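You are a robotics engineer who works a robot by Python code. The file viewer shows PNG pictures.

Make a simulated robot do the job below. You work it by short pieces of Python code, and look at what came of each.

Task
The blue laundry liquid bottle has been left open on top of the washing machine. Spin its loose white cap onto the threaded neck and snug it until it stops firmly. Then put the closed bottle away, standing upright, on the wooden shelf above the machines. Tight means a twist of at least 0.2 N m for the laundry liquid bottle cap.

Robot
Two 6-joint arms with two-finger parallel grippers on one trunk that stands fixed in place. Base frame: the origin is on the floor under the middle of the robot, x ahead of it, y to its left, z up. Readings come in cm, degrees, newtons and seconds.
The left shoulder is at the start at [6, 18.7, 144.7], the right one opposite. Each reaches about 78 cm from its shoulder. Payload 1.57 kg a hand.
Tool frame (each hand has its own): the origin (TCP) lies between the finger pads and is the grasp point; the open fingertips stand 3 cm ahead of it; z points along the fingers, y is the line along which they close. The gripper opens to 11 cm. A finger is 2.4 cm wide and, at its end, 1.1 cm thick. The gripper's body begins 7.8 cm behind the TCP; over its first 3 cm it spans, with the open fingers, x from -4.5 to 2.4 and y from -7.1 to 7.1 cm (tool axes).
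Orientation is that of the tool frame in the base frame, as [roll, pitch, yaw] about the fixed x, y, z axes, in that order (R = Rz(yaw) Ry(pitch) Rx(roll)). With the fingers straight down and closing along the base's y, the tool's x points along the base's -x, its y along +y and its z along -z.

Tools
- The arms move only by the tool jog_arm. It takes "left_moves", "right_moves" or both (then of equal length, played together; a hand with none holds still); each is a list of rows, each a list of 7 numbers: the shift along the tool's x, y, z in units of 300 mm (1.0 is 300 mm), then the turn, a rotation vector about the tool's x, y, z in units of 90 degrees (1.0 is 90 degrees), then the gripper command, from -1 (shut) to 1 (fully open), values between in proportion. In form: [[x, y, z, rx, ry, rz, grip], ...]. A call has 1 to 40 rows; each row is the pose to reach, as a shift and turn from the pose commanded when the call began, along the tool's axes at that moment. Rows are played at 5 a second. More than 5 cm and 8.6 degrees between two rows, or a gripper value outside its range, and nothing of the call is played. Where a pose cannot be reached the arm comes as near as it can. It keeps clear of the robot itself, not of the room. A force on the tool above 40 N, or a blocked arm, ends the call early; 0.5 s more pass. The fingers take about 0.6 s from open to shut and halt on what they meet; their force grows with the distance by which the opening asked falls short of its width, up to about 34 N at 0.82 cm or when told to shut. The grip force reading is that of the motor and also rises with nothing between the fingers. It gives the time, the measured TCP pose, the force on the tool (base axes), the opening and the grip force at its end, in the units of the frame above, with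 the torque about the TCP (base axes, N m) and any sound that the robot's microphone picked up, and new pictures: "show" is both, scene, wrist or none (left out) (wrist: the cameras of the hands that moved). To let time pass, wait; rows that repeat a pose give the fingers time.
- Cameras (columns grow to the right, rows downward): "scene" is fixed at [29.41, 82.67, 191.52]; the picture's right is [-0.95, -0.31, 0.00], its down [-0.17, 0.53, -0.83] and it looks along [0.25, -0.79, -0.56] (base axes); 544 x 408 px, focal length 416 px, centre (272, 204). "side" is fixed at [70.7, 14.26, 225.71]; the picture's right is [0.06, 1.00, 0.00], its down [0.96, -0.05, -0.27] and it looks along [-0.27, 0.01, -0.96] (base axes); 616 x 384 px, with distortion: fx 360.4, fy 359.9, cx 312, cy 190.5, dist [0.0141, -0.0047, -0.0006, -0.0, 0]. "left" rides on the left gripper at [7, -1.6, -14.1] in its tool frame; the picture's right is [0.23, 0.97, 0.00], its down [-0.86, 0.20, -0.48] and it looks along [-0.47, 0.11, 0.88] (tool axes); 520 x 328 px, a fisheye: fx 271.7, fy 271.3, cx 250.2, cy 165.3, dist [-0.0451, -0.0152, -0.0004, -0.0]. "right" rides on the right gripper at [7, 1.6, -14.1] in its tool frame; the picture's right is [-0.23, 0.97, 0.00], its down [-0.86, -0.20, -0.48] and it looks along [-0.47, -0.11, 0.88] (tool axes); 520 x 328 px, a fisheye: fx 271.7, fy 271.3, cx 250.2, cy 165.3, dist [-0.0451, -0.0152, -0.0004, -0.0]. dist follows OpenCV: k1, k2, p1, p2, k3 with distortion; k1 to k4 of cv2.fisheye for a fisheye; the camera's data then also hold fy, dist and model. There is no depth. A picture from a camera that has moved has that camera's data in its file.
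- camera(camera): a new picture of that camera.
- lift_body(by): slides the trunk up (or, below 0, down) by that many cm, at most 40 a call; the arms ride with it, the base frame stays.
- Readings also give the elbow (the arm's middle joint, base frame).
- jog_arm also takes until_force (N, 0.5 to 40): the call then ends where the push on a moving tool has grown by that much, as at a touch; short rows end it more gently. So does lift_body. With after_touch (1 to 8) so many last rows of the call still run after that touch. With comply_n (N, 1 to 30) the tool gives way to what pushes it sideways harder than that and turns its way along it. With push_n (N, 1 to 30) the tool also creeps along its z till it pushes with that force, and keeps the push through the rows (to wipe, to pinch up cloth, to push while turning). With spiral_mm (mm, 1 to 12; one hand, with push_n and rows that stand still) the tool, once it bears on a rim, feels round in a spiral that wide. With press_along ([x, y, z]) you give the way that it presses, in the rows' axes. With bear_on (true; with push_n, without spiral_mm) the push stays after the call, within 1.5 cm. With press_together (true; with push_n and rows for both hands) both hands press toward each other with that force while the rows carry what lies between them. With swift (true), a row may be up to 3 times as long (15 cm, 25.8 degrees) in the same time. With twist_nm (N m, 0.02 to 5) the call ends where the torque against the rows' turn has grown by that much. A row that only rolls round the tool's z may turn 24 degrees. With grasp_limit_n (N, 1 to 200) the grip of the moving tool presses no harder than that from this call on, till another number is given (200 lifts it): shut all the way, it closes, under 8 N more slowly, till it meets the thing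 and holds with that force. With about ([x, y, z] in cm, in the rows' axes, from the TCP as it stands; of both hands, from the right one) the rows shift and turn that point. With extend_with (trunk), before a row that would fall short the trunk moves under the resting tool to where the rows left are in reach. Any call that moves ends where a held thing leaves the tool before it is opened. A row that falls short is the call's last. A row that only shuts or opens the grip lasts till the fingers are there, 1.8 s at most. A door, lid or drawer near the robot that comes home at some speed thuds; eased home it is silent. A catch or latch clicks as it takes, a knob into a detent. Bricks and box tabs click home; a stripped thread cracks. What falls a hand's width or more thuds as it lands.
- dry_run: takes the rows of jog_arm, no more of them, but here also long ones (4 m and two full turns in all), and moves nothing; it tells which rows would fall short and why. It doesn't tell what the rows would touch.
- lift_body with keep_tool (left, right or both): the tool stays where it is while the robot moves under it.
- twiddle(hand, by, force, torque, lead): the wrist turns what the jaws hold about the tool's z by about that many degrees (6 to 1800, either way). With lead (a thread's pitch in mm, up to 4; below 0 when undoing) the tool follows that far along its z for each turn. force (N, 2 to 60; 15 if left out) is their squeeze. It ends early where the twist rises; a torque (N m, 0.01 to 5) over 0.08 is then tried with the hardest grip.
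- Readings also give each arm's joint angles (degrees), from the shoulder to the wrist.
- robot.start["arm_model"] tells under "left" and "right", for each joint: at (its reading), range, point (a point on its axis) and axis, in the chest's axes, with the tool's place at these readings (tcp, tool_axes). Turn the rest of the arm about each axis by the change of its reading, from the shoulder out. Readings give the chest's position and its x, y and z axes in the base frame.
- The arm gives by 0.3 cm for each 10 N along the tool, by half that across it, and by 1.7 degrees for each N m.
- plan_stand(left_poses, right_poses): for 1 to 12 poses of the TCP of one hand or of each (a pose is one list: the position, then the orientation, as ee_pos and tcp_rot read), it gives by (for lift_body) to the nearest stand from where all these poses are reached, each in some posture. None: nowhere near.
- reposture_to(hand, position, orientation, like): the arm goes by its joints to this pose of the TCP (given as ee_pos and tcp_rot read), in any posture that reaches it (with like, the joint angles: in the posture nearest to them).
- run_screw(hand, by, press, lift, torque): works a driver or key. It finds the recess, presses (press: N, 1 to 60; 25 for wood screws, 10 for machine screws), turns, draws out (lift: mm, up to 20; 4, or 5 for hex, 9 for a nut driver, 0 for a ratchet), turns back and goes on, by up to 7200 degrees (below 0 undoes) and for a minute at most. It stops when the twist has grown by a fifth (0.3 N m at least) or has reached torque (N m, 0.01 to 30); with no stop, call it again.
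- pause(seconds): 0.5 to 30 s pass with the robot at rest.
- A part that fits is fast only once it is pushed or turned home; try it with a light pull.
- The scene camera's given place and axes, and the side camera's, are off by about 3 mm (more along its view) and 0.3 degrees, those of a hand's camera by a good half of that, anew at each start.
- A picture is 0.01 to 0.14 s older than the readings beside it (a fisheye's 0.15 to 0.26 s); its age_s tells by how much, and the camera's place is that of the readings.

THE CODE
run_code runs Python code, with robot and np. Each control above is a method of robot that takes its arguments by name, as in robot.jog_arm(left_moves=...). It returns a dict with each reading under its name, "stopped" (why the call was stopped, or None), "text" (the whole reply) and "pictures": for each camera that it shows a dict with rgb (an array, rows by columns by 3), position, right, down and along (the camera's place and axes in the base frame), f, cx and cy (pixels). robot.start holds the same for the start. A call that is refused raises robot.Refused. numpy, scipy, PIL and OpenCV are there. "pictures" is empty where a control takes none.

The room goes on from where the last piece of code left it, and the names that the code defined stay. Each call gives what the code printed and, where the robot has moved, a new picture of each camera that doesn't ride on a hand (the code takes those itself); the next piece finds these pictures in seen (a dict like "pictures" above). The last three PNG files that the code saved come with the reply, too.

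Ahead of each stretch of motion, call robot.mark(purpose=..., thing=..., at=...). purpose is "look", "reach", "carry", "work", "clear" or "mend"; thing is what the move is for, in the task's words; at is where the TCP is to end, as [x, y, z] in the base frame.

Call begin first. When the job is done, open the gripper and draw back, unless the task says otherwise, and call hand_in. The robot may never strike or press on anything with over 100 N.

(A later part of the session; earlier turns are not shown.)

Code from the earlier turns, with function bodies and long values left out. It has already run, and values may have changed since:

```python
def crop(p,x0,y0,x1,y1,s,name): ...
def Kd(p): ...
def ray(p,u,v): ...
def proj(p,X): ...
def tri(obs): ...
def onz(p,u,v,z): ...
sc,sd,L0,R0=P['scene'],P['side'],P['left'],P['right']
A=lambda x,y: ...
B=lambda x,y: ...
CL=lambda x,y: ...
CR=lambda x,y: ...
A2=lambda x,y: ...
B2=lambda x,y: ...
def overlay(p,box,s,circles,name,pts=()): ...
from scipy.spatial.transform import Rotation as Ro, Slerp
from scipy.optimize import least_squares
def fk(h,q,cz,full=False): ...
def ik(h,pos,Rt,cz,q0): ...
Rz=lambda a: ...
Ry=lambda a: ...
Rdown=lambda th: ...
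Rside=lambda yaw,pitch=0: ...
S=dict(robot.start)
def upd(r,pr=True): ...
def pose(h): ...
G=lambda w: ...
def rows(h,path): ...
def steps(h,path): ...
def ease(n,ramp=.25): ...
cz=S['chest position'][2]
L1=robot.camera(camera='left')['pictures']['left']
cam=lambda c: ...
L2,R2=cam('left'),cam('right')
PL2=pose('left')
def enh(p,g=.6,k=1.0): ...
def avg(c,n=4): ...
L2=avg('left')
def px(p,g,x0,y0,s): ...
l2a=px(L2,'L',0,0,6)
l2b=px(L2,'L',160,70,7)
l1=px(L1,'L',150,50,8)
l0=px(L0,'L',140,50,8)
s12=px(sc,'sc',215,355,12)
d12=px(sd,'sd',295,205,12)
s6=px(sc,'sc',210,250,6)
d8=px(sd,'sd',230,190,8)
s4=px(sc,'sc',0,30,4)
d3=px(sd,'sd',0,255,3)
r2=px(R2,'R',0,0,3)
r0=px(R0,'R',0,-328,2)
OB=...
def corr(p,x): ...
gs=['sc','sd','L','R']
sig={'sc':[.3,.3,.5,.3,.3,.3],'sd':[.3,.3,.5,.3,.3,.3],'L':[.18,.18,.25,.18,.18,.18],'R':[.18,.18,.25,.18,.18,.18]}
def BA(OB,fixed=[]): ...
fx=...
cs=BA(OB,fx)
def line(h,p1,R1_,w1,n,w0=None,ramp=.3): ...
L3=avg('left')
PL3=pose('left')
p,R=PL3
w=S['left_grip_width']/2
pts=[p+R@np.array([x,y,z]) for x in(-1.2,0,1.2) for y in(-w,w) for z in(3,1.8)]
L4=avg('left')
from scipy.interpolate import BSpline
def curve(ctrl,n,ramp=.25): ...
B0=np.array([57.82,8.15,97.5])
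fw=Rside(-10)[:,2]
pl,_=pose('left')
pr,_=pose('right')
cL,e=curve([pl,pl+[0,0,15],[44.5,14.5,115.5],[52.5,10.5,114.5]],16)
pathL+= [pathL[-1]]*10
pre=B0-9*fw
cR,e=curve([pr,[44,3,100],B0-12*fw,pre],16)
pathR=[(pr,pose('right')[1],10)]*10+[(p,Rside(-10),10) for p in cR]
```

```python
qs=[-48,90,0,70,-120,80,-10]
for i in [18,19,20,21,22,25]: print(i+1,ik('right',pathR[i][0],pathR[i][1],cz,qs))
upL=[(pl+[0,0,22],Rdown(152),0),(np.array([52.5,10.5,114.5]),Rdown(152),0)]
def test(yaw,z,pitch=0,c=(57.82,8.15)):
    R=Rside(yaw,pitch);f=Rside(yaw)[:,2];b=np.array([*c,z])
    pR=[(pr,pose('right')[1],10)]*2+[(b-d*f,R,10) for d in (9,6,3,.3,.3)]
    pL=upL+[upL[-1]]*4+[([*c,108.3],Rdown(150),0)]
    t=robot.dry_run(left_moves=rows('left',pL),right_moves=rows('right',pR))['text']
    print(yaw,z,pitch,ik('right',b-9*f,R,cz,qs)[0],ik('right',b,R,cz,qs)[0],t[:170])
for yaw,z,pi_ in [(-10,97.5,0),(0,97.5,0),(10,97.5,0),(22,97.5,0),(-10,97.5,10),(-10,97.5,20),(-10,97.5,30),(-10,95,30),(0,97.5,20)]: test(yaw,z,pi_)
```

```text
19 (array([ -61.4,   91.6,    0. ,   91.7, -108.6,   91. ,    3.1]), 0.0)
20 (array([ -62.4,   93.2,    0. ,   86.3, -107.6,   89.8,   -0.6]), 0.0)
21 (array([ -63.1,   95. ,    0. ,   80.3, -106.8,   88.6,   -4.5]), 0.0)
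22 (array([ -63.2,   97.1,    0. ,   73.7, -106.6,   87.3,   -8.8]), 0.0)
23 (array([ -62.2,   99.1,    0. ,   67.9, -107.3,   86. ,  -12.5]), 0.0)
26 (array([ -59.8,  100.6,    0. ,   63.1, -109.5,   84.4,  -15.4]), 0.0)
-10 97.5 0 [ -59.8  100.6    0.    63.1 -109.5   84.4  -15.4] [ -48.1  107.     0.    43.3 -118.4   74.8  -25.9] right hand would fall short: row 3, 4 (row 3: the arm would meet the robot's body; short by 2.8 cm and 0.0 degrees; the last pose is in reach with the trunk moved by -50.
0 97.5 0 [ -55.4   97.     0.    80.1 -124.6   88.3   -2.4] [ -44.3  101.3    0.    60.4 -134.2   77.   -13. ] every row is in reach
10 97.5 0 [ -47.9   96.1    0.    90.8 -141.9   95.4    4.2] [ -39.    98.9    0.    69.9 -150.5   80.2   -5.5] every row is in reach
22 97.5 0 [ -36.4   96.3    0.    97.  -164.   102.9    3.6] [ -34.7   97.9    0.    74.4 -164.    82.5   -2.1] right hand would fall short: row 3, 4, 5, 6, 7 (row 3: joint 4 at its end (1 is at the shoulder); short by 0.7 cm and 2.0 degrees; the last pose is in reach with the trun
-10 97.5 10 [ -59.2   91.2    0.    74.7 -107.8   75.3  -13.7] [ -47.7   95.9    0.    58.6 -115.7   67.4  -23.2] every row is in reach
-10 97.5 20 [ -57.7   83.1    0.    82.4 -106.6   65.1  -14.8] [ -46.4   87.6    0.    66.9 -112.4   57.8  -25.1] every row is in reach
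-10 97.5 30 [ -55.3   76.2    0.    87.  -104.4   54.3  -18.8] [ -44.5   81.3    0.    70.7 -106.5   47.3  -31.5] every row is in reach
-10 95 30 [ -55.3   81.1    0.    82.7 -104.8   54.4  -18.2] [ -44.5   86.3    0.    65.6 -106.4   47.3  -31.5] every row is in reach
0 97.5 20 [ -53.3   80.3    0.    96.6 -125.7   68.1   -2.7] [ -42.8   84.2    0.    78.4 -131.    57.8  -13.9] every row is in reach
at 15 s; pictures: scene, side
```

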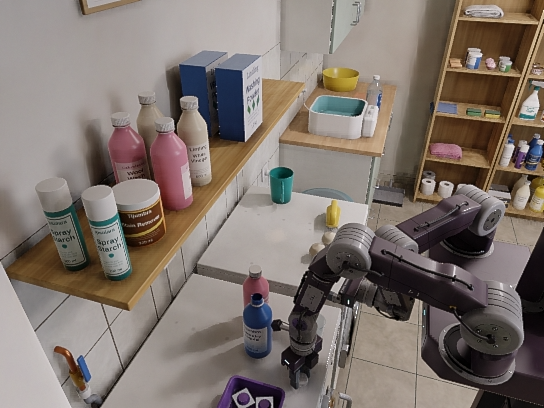

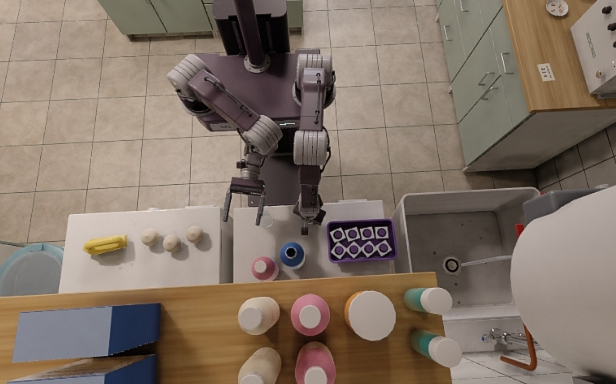

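```python
cL,e=curve([pl,pl+[0,0,15],[44.5,14.5,115.5],[52.5,10.5,114.5]],16)
pathL=[(p,Rdown(152),0) for p in cL];pathL+= [pathL[-1]]*6
pre=np.array([48.8,8.3,98.4])
cR,e=curve([pr,[44.5,1,101],[46,8.0,98.5],pre],13)
pathR=[(pr,pose('right')[1],10.1)]*9+[(p,Rside(-10+10*s),10.1) for p,s in zip(cR,e)]
t=robot.dry_run(left_moves=rows('left',pathL),right_moves=rows('right',pathR))['text'];print(t)
if t.startswith('every'):
    robot.mark(purpose='carry',thing='white cap',at=[52.5,10.5,114.5])
    r=upd(robot.jog_arm(left_moves=rows('left',pathL),right_moves=rows('right',pathR)))
    L5,R5=avg('left'),avg('right');PL5=pose('left');PR5=pose('right')
    C=[(57.82,8.15,106.8,1.55),(57.82,8.15,84.9,4.1),(57.82,8.15,99,4.1),(61.88,-1.83,99,4.1)]
    overlay(corr(L5,cs['L']),(0,0,520,328),3,C,'a.png');overlay(corr(R5,cs['R']),(0,0,520,328),3,C,'b.png');
```

```text
every row is in reach
time: 20.0
left_ee_pos: [52.4, 10.54, 114.55]
left_tcp_rot: [-179.9, -0.2, -28.0]
left_force: [0.0, -0.2, -0.3]
left_moment: [0.02, -0.04, 0.03]
left_grip_width: 3.66
left_gripper_force: 20.4
left_joint angles: [-10.1, 45.4, 0.0, 70.3, -0.1, 64.0, 162.2]
left_elbow: [28.23, 14.54, 146.7]
right_ee_pos: [48.58, 8.1, 98.21]
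right_tcp_rot: [48.2, -89.8, 132.0]
right_force: [0.2, -0.2, 0.7]
right_moment: [0.01, -0.03, 0.02]
right_grip_width: 10.1
right_gripper_force: 0.0
right_joint angles: [-55.8, 95.3, 0.0, 82.6, -124.3, 89.0, -1.9]
right_elbow: [21.84, 4.55, 123.09]
left joints allow a turn about the tool's z of: [330.0, -10.0]
right joints allow a turn about the tool's z of: [170.0, -170.0]
trunk travel left (down, up): [-81.9, 17.1]
chest position: [0.24, 0.13, 129.04]
chest axes: [[1.0, 0.0, -0.0016], [0.0, 1.0, -0.0007], [0.0016, 0.0007, 1.0]]
at 20 s; pictures: scene, side, a.png, b.png
```

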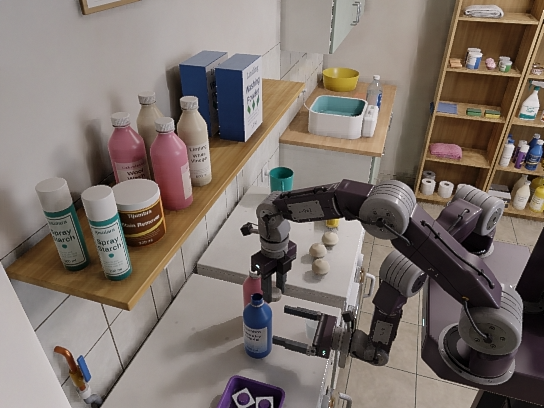

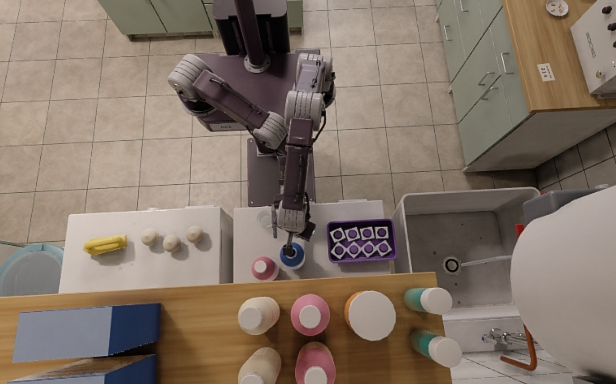

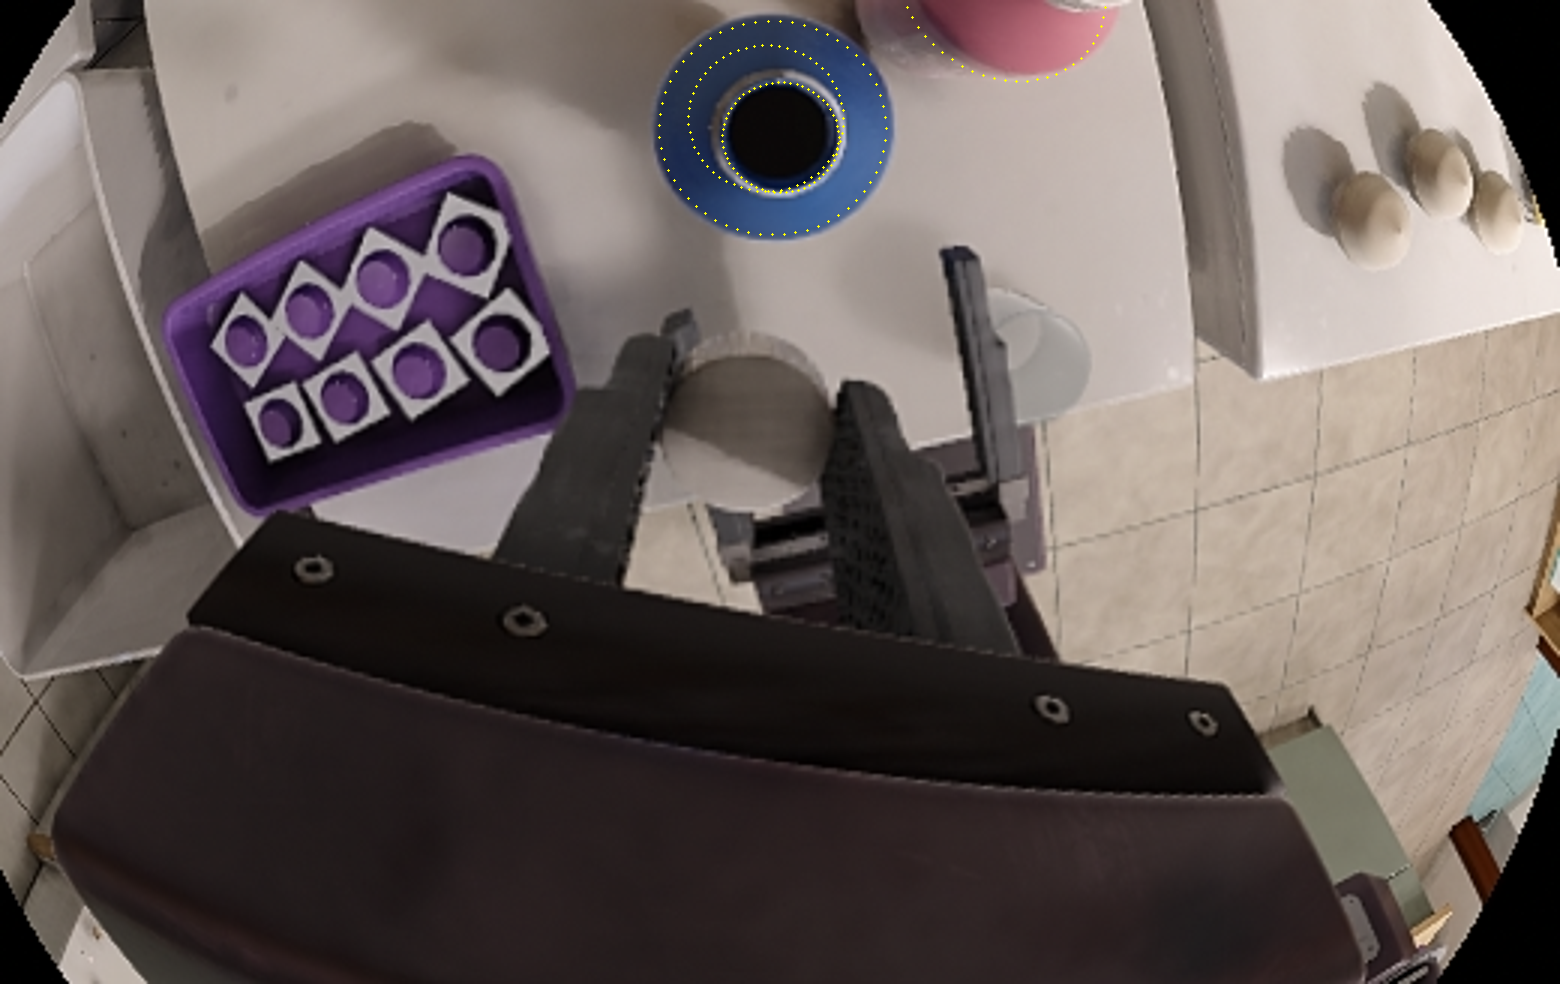

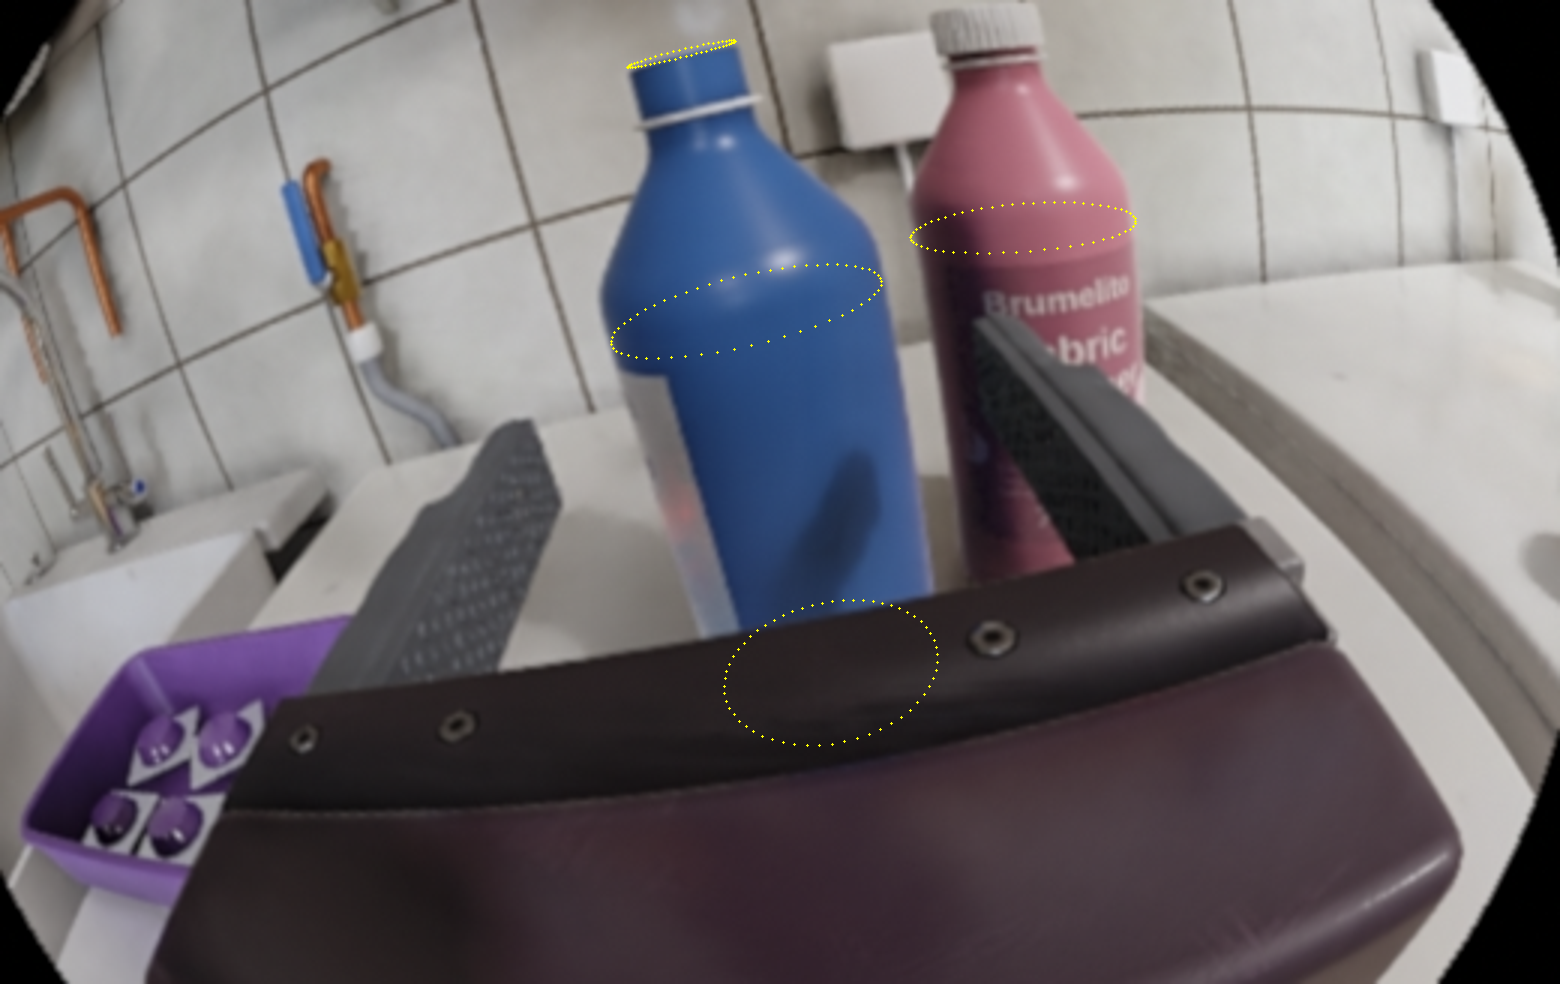

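```python
def fkr(h):
    p,R=fk(h,S[h+'_joint angles'],0);Ax=np.array(S['chest axes']).T
    return np.array(S['chest position'])+Ax@(p-[.05,.1,0]),Ax@R
off={'left':np.array([6.97,-1.65,-14.17]),'right':np.array([6.97,1.63,-14.17])}
def est(h,c,pr=True):
    p,R=pose(h);a=np.array(c['position'])-R@off[h];b=fkr(h)[0]
    if pr: print(h,'read',p,'cam',a.round(2),'fk',b.round(2))
    return (p+a+b)/3
est('left',L5);pe=est('right',R5);dR=pose('right')[0]-pe
Bc=np.array([57.82,8.15,98.2])
pathR=[(Bc-(9.2-8.4*s)*Rside(-10*s)[:,2]+dR*s,Rside(-10*s),10.1 if s<.6 else 9.6) for s in ease(10,.3)]
t=robot.dry_run(right_moves=rows('right',pathR))['text'];print(t)
if t.startswith('every'):
    robot.mark(purpose='reach',thing='blue laundry liquid bottle',at=[57.0,8.3,98.2])
    r=upd(robot.jog_arm(right_moves=rows('right',pathR)))
    L6,R6=avg('left'),avg('right');est('right',R6);est('left',L6)
    overlay(corr(L6,cs['L']),(160,0,380,180),5,C,'a.png');overlay(corr(R6,cs['R']),(0,0,520,328),3,C,'b.png');
```

```text
left read [ 52.4   10.54 114.55] cam [ 52.45  10.5  114.65] fk [ 52.37  10.62 114.49]
right read [48.58  8.1  98.21] cam [48.7   8.1  98.17] fk [48.68  8.19 98.14]
every row is in reach
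time: 22.3
left_ee_pos: [52.4, 10.55, 114.55]
left_tcp_rot: [-179.9, -0.2, -28.0]
left_force: [0.0, -0.7, -0.3]
left_moment: [-0.01, -0.02, -0.02]
left_grip_width: 3.66
left_gripper_force: 20.7
left_joint angles: [-10.1, 45.4, 0.0, 70.4, -0.1, 64.0, 162.2]
left_elbow: [28.23, 14.54, 146.7]
right_ee_pos: [56.92, 8.28, 98.28]
right_tcp_rot: [-130.2, -89.8, -59.8]
right_force: [0.7, 0.3, -0.1]
right_moment: [0.0, 0.0, 0.01]
right_grip_width: 9.58
right_gripper_force: 0.1
right_joint angles: [-49.2, 102.9, 0.0, 51.0, -118.1, 77.0, -22.6]
right_elbow: [23.65, 1.85, 119.61]
right joints allow a turn about the tool's z of: [190.0, -150.0]
trunk travel left (down, up): [-81.9, 17.1]
chest position: [0.26, 0.14, 129.04]
chest axes: [[1.0, 0.0, -0.0018], [0.0, 1.0, -0.0008], [0.0018, 0.0008, 1.0]]
right read [56.92  8.28 98.28] cam [57.07  8.12 98.35] fk [57.01  8.26 98.27]
left read [ 52.4   10.55 114.55] cam [ 52.45  10.5  114.66] fk [ 52.33  10.64 114.44]
at 22 s; pictures: scene, side, a.png, b.png
```

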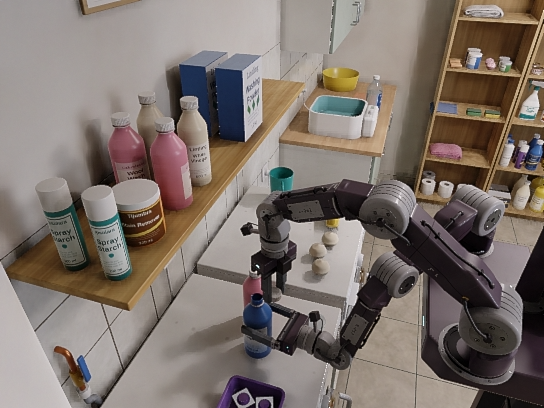

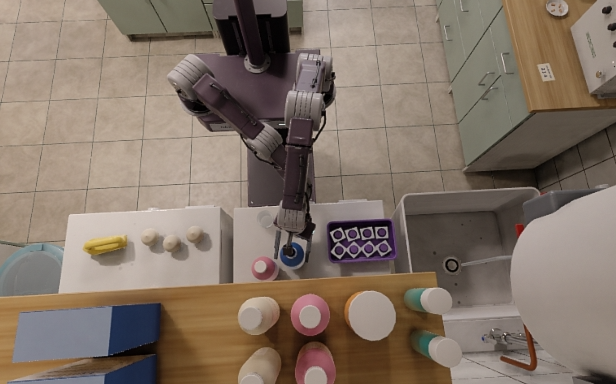

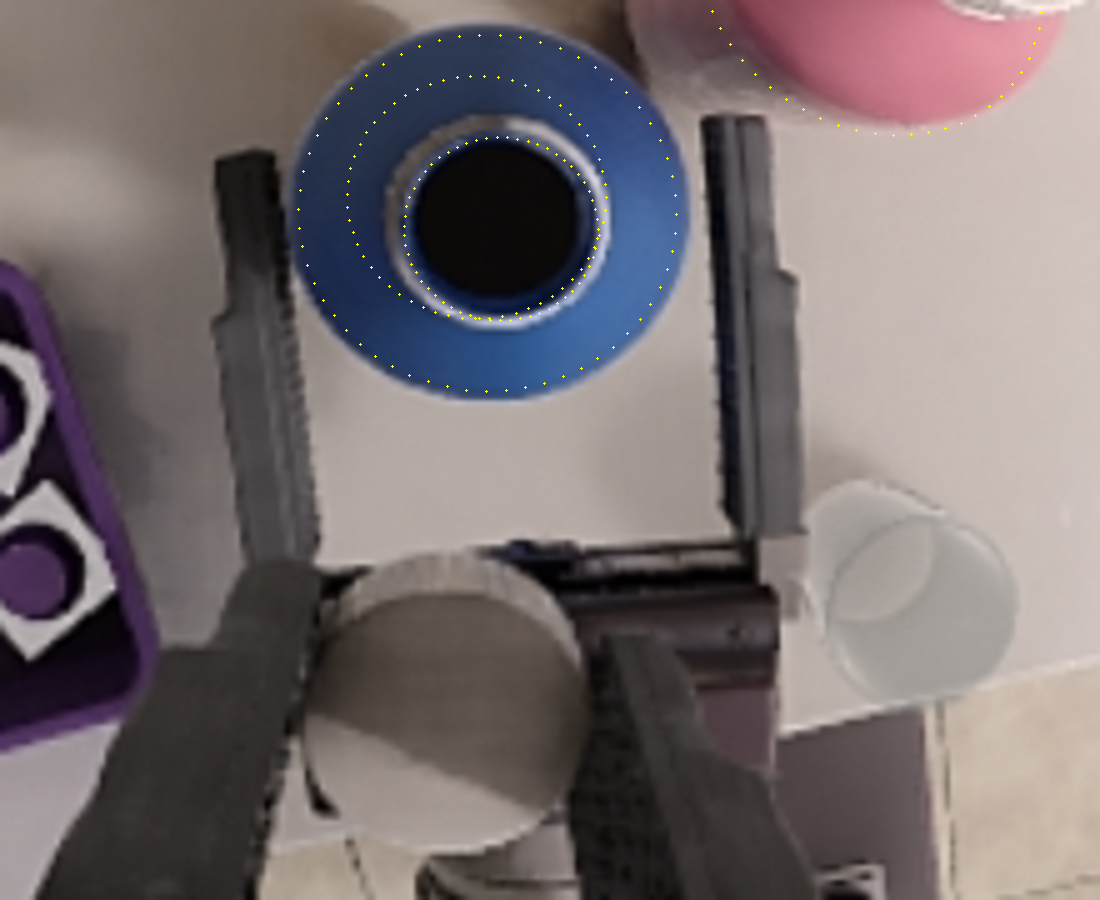

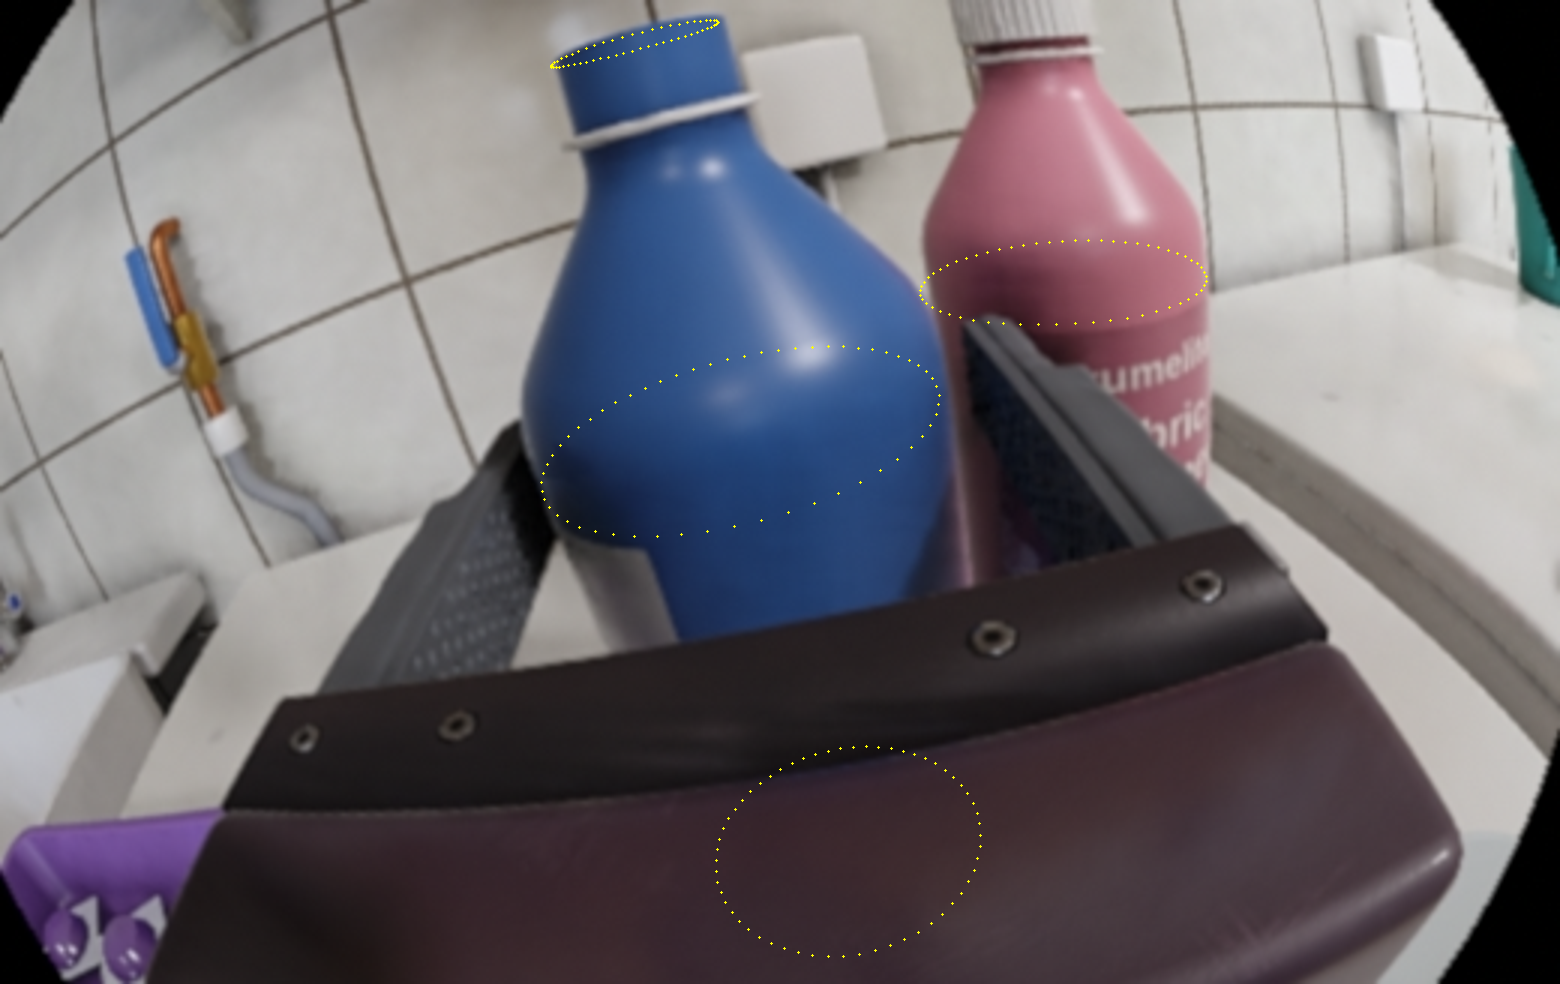

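```python
r=upd(robot.jog_arm(right_moves=[[0,-.12/30,.15/30,0,0,0,-1]],grasp_limit_n=22))
L7,R7=avg('left',6),avg('right',6);est('right',R7);est('left',L7);PL7=pose('left');PR7=pose('right')
overlay(enh(corr(L7,cs['L'])),(200,0,320,180),8,[],'a.png');overlay(corr(R7,cs['R']),(150,0,300,90),8,C,'b.png');
```

```text
time: 23.3
left_ee_pos: [52.39, 10.51, 114.56]
left_tcp_rot: [-179.9, -0.2, -28.0]
left_force: [-0.6, -0.7, 0.8]
left_moment: [0.03, 0.02, 0.0]
left_grip_width: 3.66
left_gripper_force: 20.2
left_joint angles: [-10.1, 45.4, 0.0, 70.4, -0.1, 64.0, 162.2]
left_elbow: [28.23, 14.54, 146.7]
right_ee_pos: [57.11, 8.47, 98.29]
right_tcp_rot: [178.8, -89.8, -9.1]
right_force: [-0.8, -1.4, 0.7]
right_moment: [0.05, 0.0, -0.02]
right_grip_width: 8.31
right_gripper_force: 21.0
right_joint angles: [-49.3, 103.4, 0.0, 49.3, -117.7, 76.5, -23.9]
right_elbow: [23.85, 1.67, 119.36]
right joints allow a turn about the tool's z of: [190.0, -140.0]
trunk travel left (down, up): [-81.9, 17.1]
chest position: [0.24, 0.1, 129.04]
chest axes: [[1.0, -0.0001, -0.0016], [0.0001, 1.0, -0.0005], [0.0016, 0.0005, 1.0]]
right read [57.11  8.47 98.29] cam [57.05  8.31 98.3 ] fk [57.16  8.51 98.34]
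left read [ 52.39  10.51 114.56] cam [ 52.44  10.46 114.67] fk [ 52.31  10.6  114.45]
at 23 s; pictures: scene, side, a.png, b.png
```

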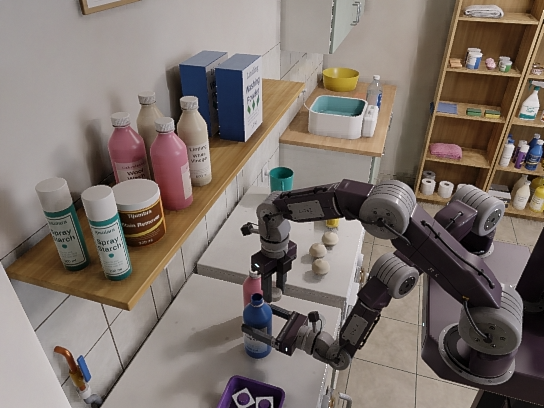

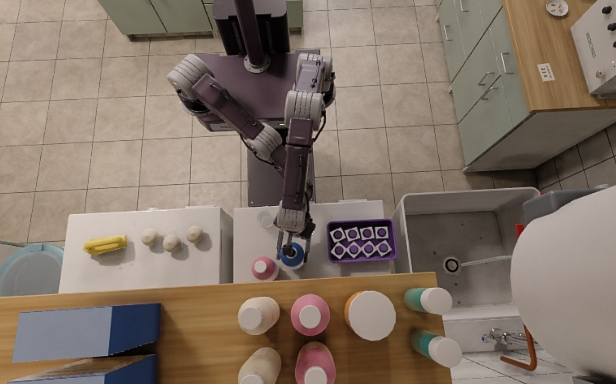

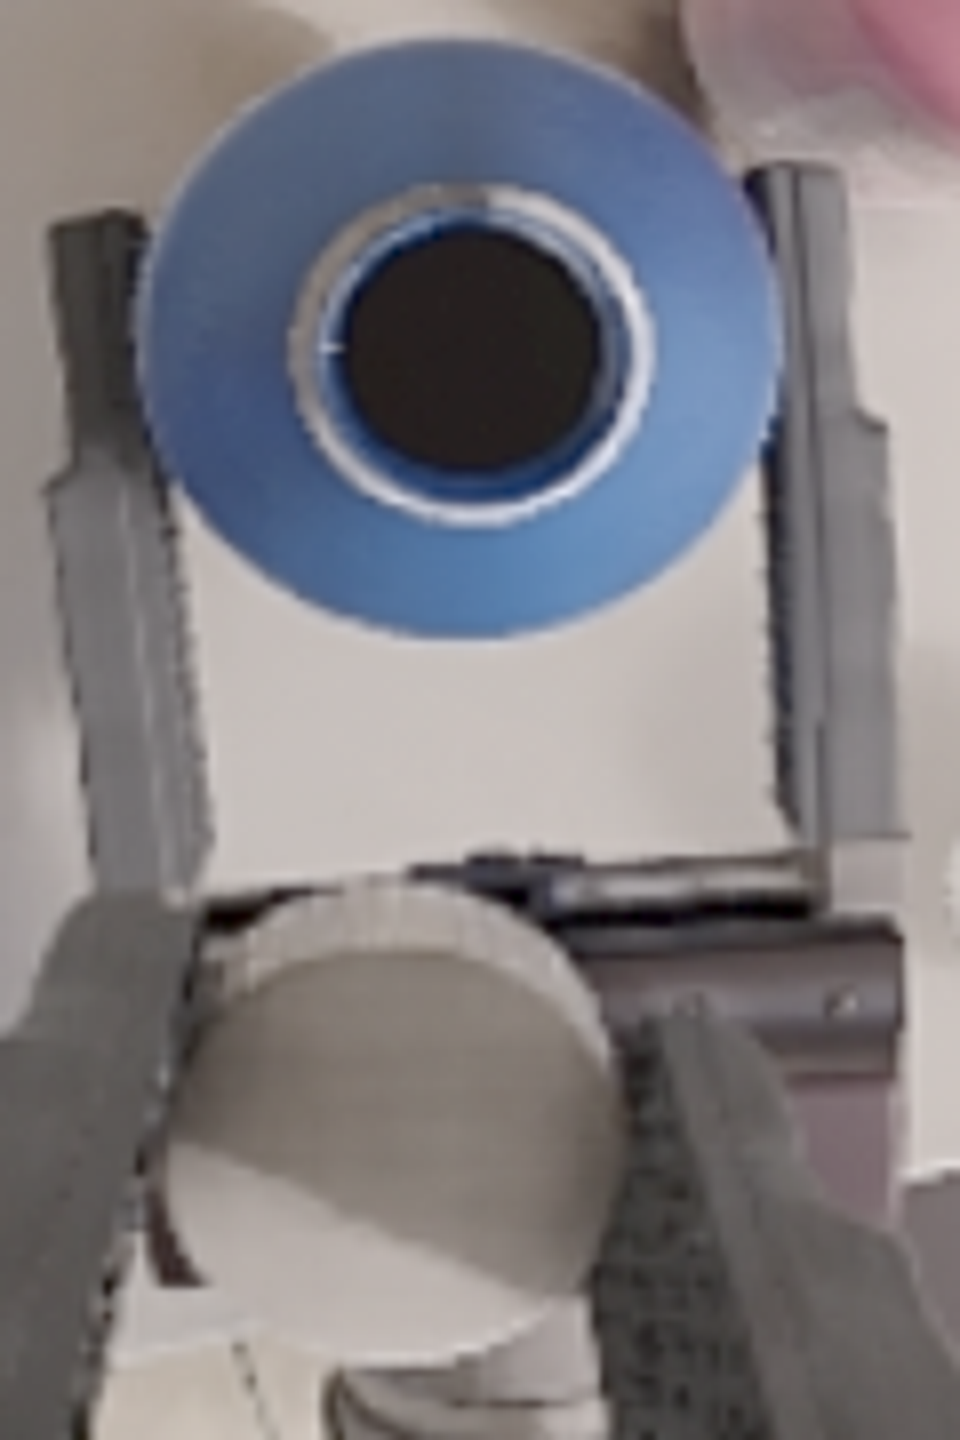

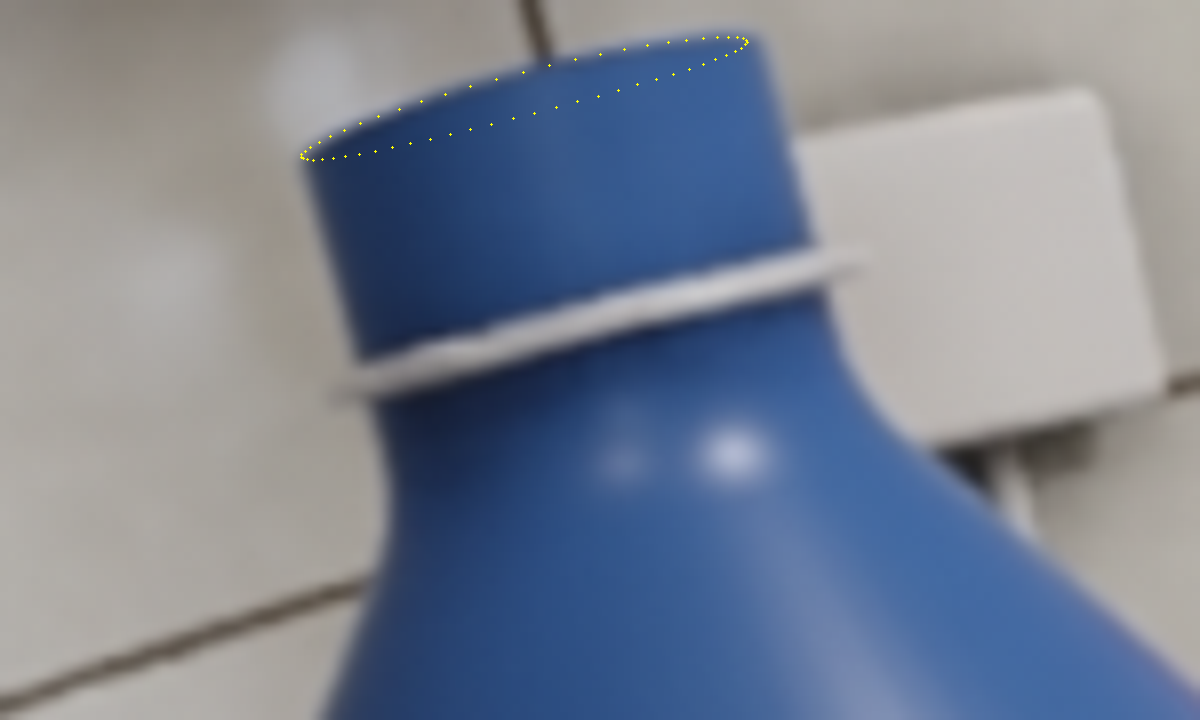

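```python
Lc=corr(L7,cs['L'])
def fitc(p,pts,z,x0,y0,s):
    X=np.array([(lambda o,r:o+r*(z-o[2])/r[2])(*ray(p,x0+u/s-.5,y0+v/s-.5)) for u,v in pts])[:,:2]
    f=least_squares(lambda c:np.linalg.norm(X-c[:2],axis=1)-c[2],[*X.mean(0),2]);return f.x.round(3),round(float(f.fun.std()),3)
ring=[(288,355),(656,350),(470,183),(475,527),(340,236),(602,232),(342,474),(602,474)]
hole=[(345,350),(602,350),(472,224),(474,474)]
body=[(138,335),(782,335),(455,37),(460,640)]
capt=[(165,1160),(627,1150),(400,950),(395,1366),(240,1314),(560,1296),(260,990),(540,995)]
capb=[(390,874),(290,900),(500,905),(580,980),(230,950)]
print('ring',fitc(Lc,ring,105.2,200,0,8),'hole',fitc(Lc,hole,104.5,200,0,8),'body',fitc(Lc,body,100,200,0,8))
for dz in [1.7,1.9,2.1]: print('cap',dz,fitc(Lc,capt,114.65-dz,200,0,8),fitc(Lc,capb,114.65-dz-1.55,200,0,8))
c2=[(439,270),(726,280),(583,138),(580,410)];c3=[(408,570),(806,575),(607,386),(605,757)]
for z in [86.1,86.3,86.5]: print(z,fitc(corr(L2,cs['L']),c2,z,160,70,7),fitc(corr(L3,cs['L']),c3,z,160,60,7))
print(L3['position'],L7['position'])
```

```text
ring (array([57.872,  8.134,  1.958]), 0.013) hole (array([57.891,  8.096,  1.437]), 0.022) body (array([57.879,  8.117,  4.211]), 0.012)
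cap 1.7 (array([52.129, 10.514,  1.855]), 0.019) (array([52.304, 10.478,  1.814]), 0.012)
cap 1.9 (array([52.043, 10.538,  1.878]), 0.02) (array([52.228, 10.5  ,  1.835]), 0.012)
cap 2.1 (array([51.956, 10.562,  1.901]), 0.02) (array([52.151, 10.521,  1.856]), 0.012)
86.1 (array([42.852, 15.219,  1.902]), 0.001) (array([42.778, 15.316,  1.899]), 0.021)
86.3 (array([42.908, 15.198,  1.886]), 0.001) (array([42.863, 15.291,  1.875]), 0.021)
86.5 (array([42.964, 15.177,  1.87 ]), 0.001) (array([42.949, 15.266,  1.852]), 0.021)
[ 50.03  13.31 102.35] [ 59.31   8.65 128.87]
at 23 s; pictures: none, as the robot has not moved
```

```python
Lc3=corr(L3,cs['L'])
fp=[onz(Lc3,160+u/7-.5,60+v/7-.5,102.35-17.17) for u,v in [(388,366),(915,478),(853,680)]]
c4=fitc(corr(L4,cs['L']),[(424,590),(822,590),(622,400),(622,778)],L4['position'][2]-14.17-1.85,160,60,7)[0]
Rd=Rdown(152)
print([(Rd.T@(f-L3['position'])+off['left']).round(2) for f in fp],(Rd.T@(np.r_[c4[:2],0]-L4['position'])+off['left']).round(2))
pl,Rl=pose('left')
tgt=pl+[5.73,-2.40,110.8-114.56]
cL,e=curve([pl,tgt+[-.3,.1,2.4],tgt],8,.35)
pathL=[(p,Rl,0) for p in cL]
t=robot.dry_run(left_moves=rows('left',pathL))['text'];print(t)
if t.startswith('every'):
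    robot.mark(purpose='carry',thing='white cap',at=[float(x) for x in tgt])
    r=upd(robot.jog_arm(left_moves=rows('left',pathL)))
    L8,R8=avg('left',6),avg('right',6);est('right',R8);est('left',L8);PL8=pose('left')
    overlay(enh(corr(L8,cs['L'])),(185,40,325,190),8,[],'a.png');overlay(corr(R8,cs['R']),(130,0,300,90),8,[],'b.png');
```

```text
[array([ 0.95, -2.47,  3.  ]), array([0.98, 2.76, 3.  ]), array([-1.3 ,  2.77,  3.  ])] [-0.4   0.15 88.19]
every row is in reach
time: 25.2
left_ee_pos: [57.95, 8.11, 110.8]
left_tcp_rot: [-179.9, -0.2, -28.0]
left_force: [0.2, -0.7, -0.1]
left_moment: [0.04, 0.03, 0.0]
left_grip_width: 3.66
left_gripper_force: 20.5
left_joint angles: [-11.8, 66.4, 0.0, 36.4, -0.1, 76.9, 163.8]
left_elbow: [32.77, 12.86, 137.52]
right_ee_pos: [57.1, 8.5, 98.29]
right_tcp_rot: [179.2, -89.6, -9.2]
right_force: [-0.3, -0.6, 1.4]
right_moment: [0.07, 0.06, 0.0]
right_grip_width: 8.31
right_gripper_force: 20.7
right_joint angles: [-49.3, 103.2, 0.0, 49.7, -117.7, 76.4, -23.7]
right_elbow: [23.7, 1.89, 119.36]
left joints allow a turn about the tool's z of: [330.0, 0.0]
trunk travel left (down, up): [-81.9, 17.1]
chest position: [0.26, 0.11, 129.04]
chest axes: [[1.0, 0.0, -0.0018], [0.0, 1.0, -0.0005], [0.0018, 0.0005, 1.0]]
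right read [57.1   8.5  98.29] cam [57.07  8.4  98.31] fk [57.16  8.52 98.29]
left read [ 57.95   8.11 110.8 ] cam [ 58.05   7.86 110.78] fk [ 57.97   8.02 110.74]
at 25 s; pictures: scene, side, a.png, b.png
```

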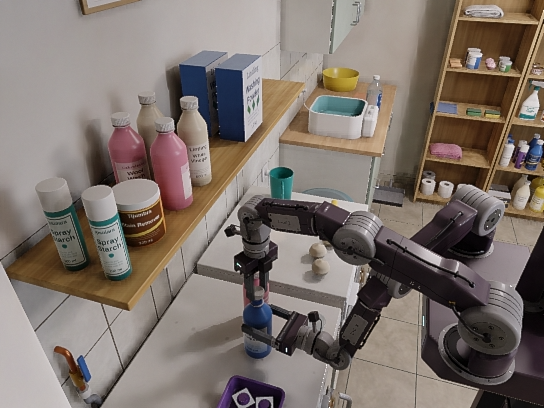

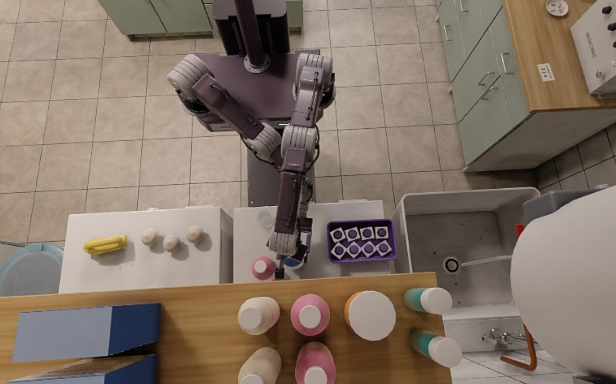

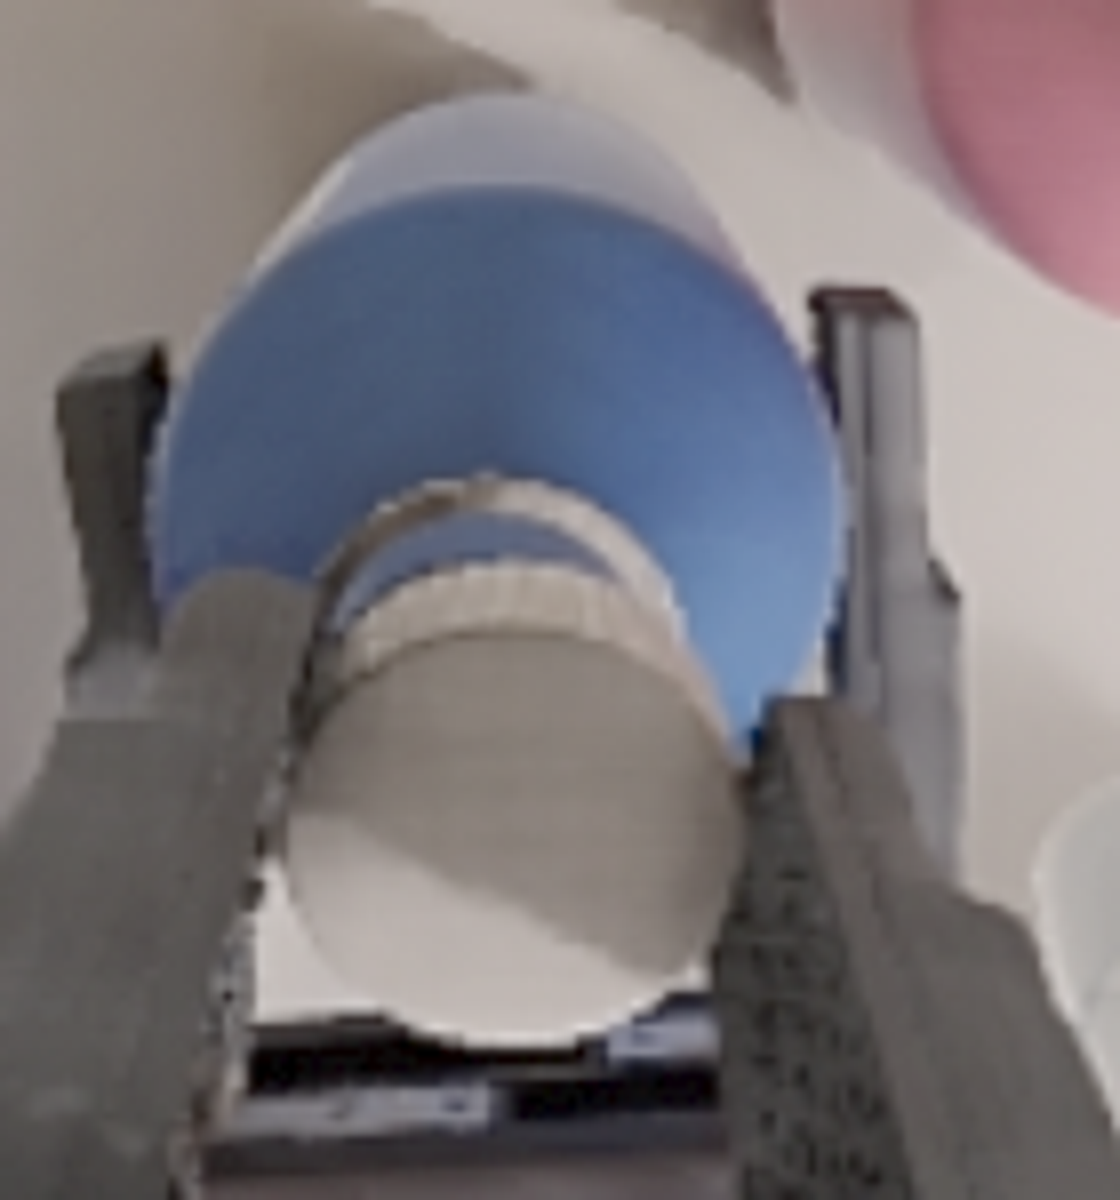

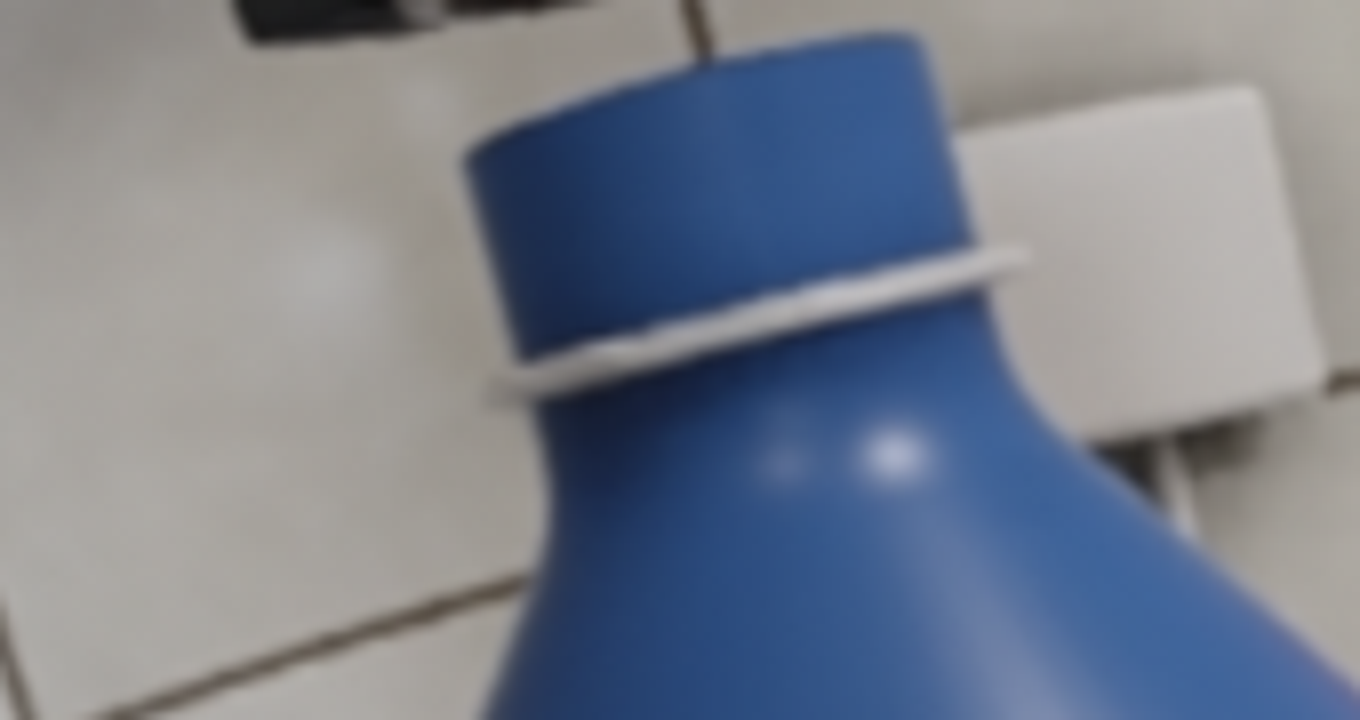

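```python
Lc=corr(L8,cs['L'])
def fitr(p,pts,z,x0,y0,s,rad):
    X=np.array([(lambda o,r:o+r*(z-o[2])/r[2])(*ray(p,x0+u/s-.5,y0+v/s-.5)) for u,v in pts])[:,:2]
    f=least_squares(lambda c:np.linalg.norm(X-c[:2],axis=1)-rad,[57.8,8.1]);return f.x.round(3),round(float(f.fun.std()),3)
ring8=[(490,474),(400,495),(340,545),(600,505),(660,570),(683,620)]
Rc=corr(R8,cs['R'])
for u,v in [(760,305),(490,398),(1030,258),(700,62),(465,158),(920,36)]:
    o,d=ray(Rc,130+u/8-.5,v/8-.5);hd=np.linalg.norm(np.array([57.87,8.13])-o[:2]);
    print('z',(o[2]+d[2]/np.linalg.norm(d[:2])*hd).round(2),(o[2]+d[2]/np.linalg.norm(d[:2])*(hd-1.7)).round(2))
for z in [105.1,105.25]: print('ring',z,fitr(Lc,ring8,z,185,40,8,1.958))
capt8=[(283,838),(745,830),(520,622),(520,1048),(360,995),(680,978)]
capb8=[(510,558),(410,583),(620,588),(700,665),(350,632)]
print('cap top',fitc(Lc,capt8,110.78-1.85,185,40,8),'bottom',fitr(Lc,capb8,110.78-3.45,185,40,8,1.87))
print('body',fitr(Lc,[(150,530),(847,510),(510,185),(300,255),(720,265)],99,185,40,8,4.2), 'base',fitr(Lc,[(510,92),(400,122),(620,122)],86.5,185,40,8,4.2))
```

```text
z 105.19 105.21
z 105.07 105.1
z 105.08 105.11
z 107.04 106.84
z 106.81 106.64
z 106.85 106.67
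ring 105.1 (array([57.891,  8.122]), 0.024)
ring 105.25 (array([57.925,  8.115]), 0.027)
cap top (array([57.688,  7.93 ,  1.894]), 0.016) bottom (array([57.757,  7.919]), 0.011)
body (array([57.722,  8.134]), 0.084) base (array([57.938,  8.005]), 0.031)
at 25 s; pictures: none, as the robot has not moved
```

```python
pl,Rl=pose('left')
pathL=[(pl+[.17,.19,-.1],Rl,0)]+[(pl+[.17,.19,-d],Rl,0) for d in np.arange(.25,2.11,.15)]
robot.mark(purpose='carry',thing='white cap',at=[58.1,8.3,109.1])
r=upd(robot.jog_arm(left_moves=rows('left',pathL),until_force=4));print(r['stopped'])
def look():
    global Ln,Rn
    Ln,Rn=avg('left',4),avg('right',4);est('right',Rn);est('left',Ln)
    overlay(enh(corr(Ln,cs['L'])),(185,40,325,190),6,[],'a.png');overlay(corr(Rn,cs['R']),(130,0,300,90),8,[],'b.png');
look()
```

```text
time: 27.2
left_ee_pos: [58.24, 8.28, 110.13]
left_tcp_rot: [-179.9, -0.2, -28.0]
left_force: [0.4, 0.1, 0.5]
left_moment: [-0.03, 0.01, -0.01]
left_grip_width: 3.66
left_gripper_force: 21.1
left_joint angles: [-11.5, 67.9, 0.0, 34.9, -0.1, 76.9, 163.5]
left_elbow: [33.17, 13.2, 136.88]
right_ee_pos: [57.11, 8.5, 98.28]
right_tcp_rot: [-172.0, -89.8, -18.2]
right_force: [-1.2, -1.4, 0.4]
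right_moment: [0.08, 0.05, 0.04]
right_grip_width: 8.31
right_gripper_force: 20.5
right_joint angles: [-49.3, 103.2, 0.0, 49.7, -117.7, 76.4, -23.7]
right_elbow: [23.7, 1.89, 119.36]
left joints allow a turn about the tool's z of: [330.0, 0.0]
trunk travel left (down, up): [-81.9, 17.1]
chest position: [0.26, 0.1, 129.03]
chest axes: [[1.0, 0.0, -0.0018], [0.0, 1.0, -0.0005], [0.0018, 0.0005, 1.0]]
stopped in row 8 (left hand): the force on the tool changed by as much as was asked; the commanded pose now lies on the row's line, as far along as the tool got
stopped in row 8 (left hand): the force on the tool changed by as much as was asked; the commanded pose now lies on the row's line, as far along as the tool got
right read [57.11  8.5  98.28] cam [57.1   8.35 98.36] fk [57.16  8.51 98.28]
left read [ 58.24   8.28 110.13] cam [ 58.34   8.21 110.04] fk [ 58.23   8.24 110.01]
at 27 s; pictures: scene, side, a.png, b.png
```

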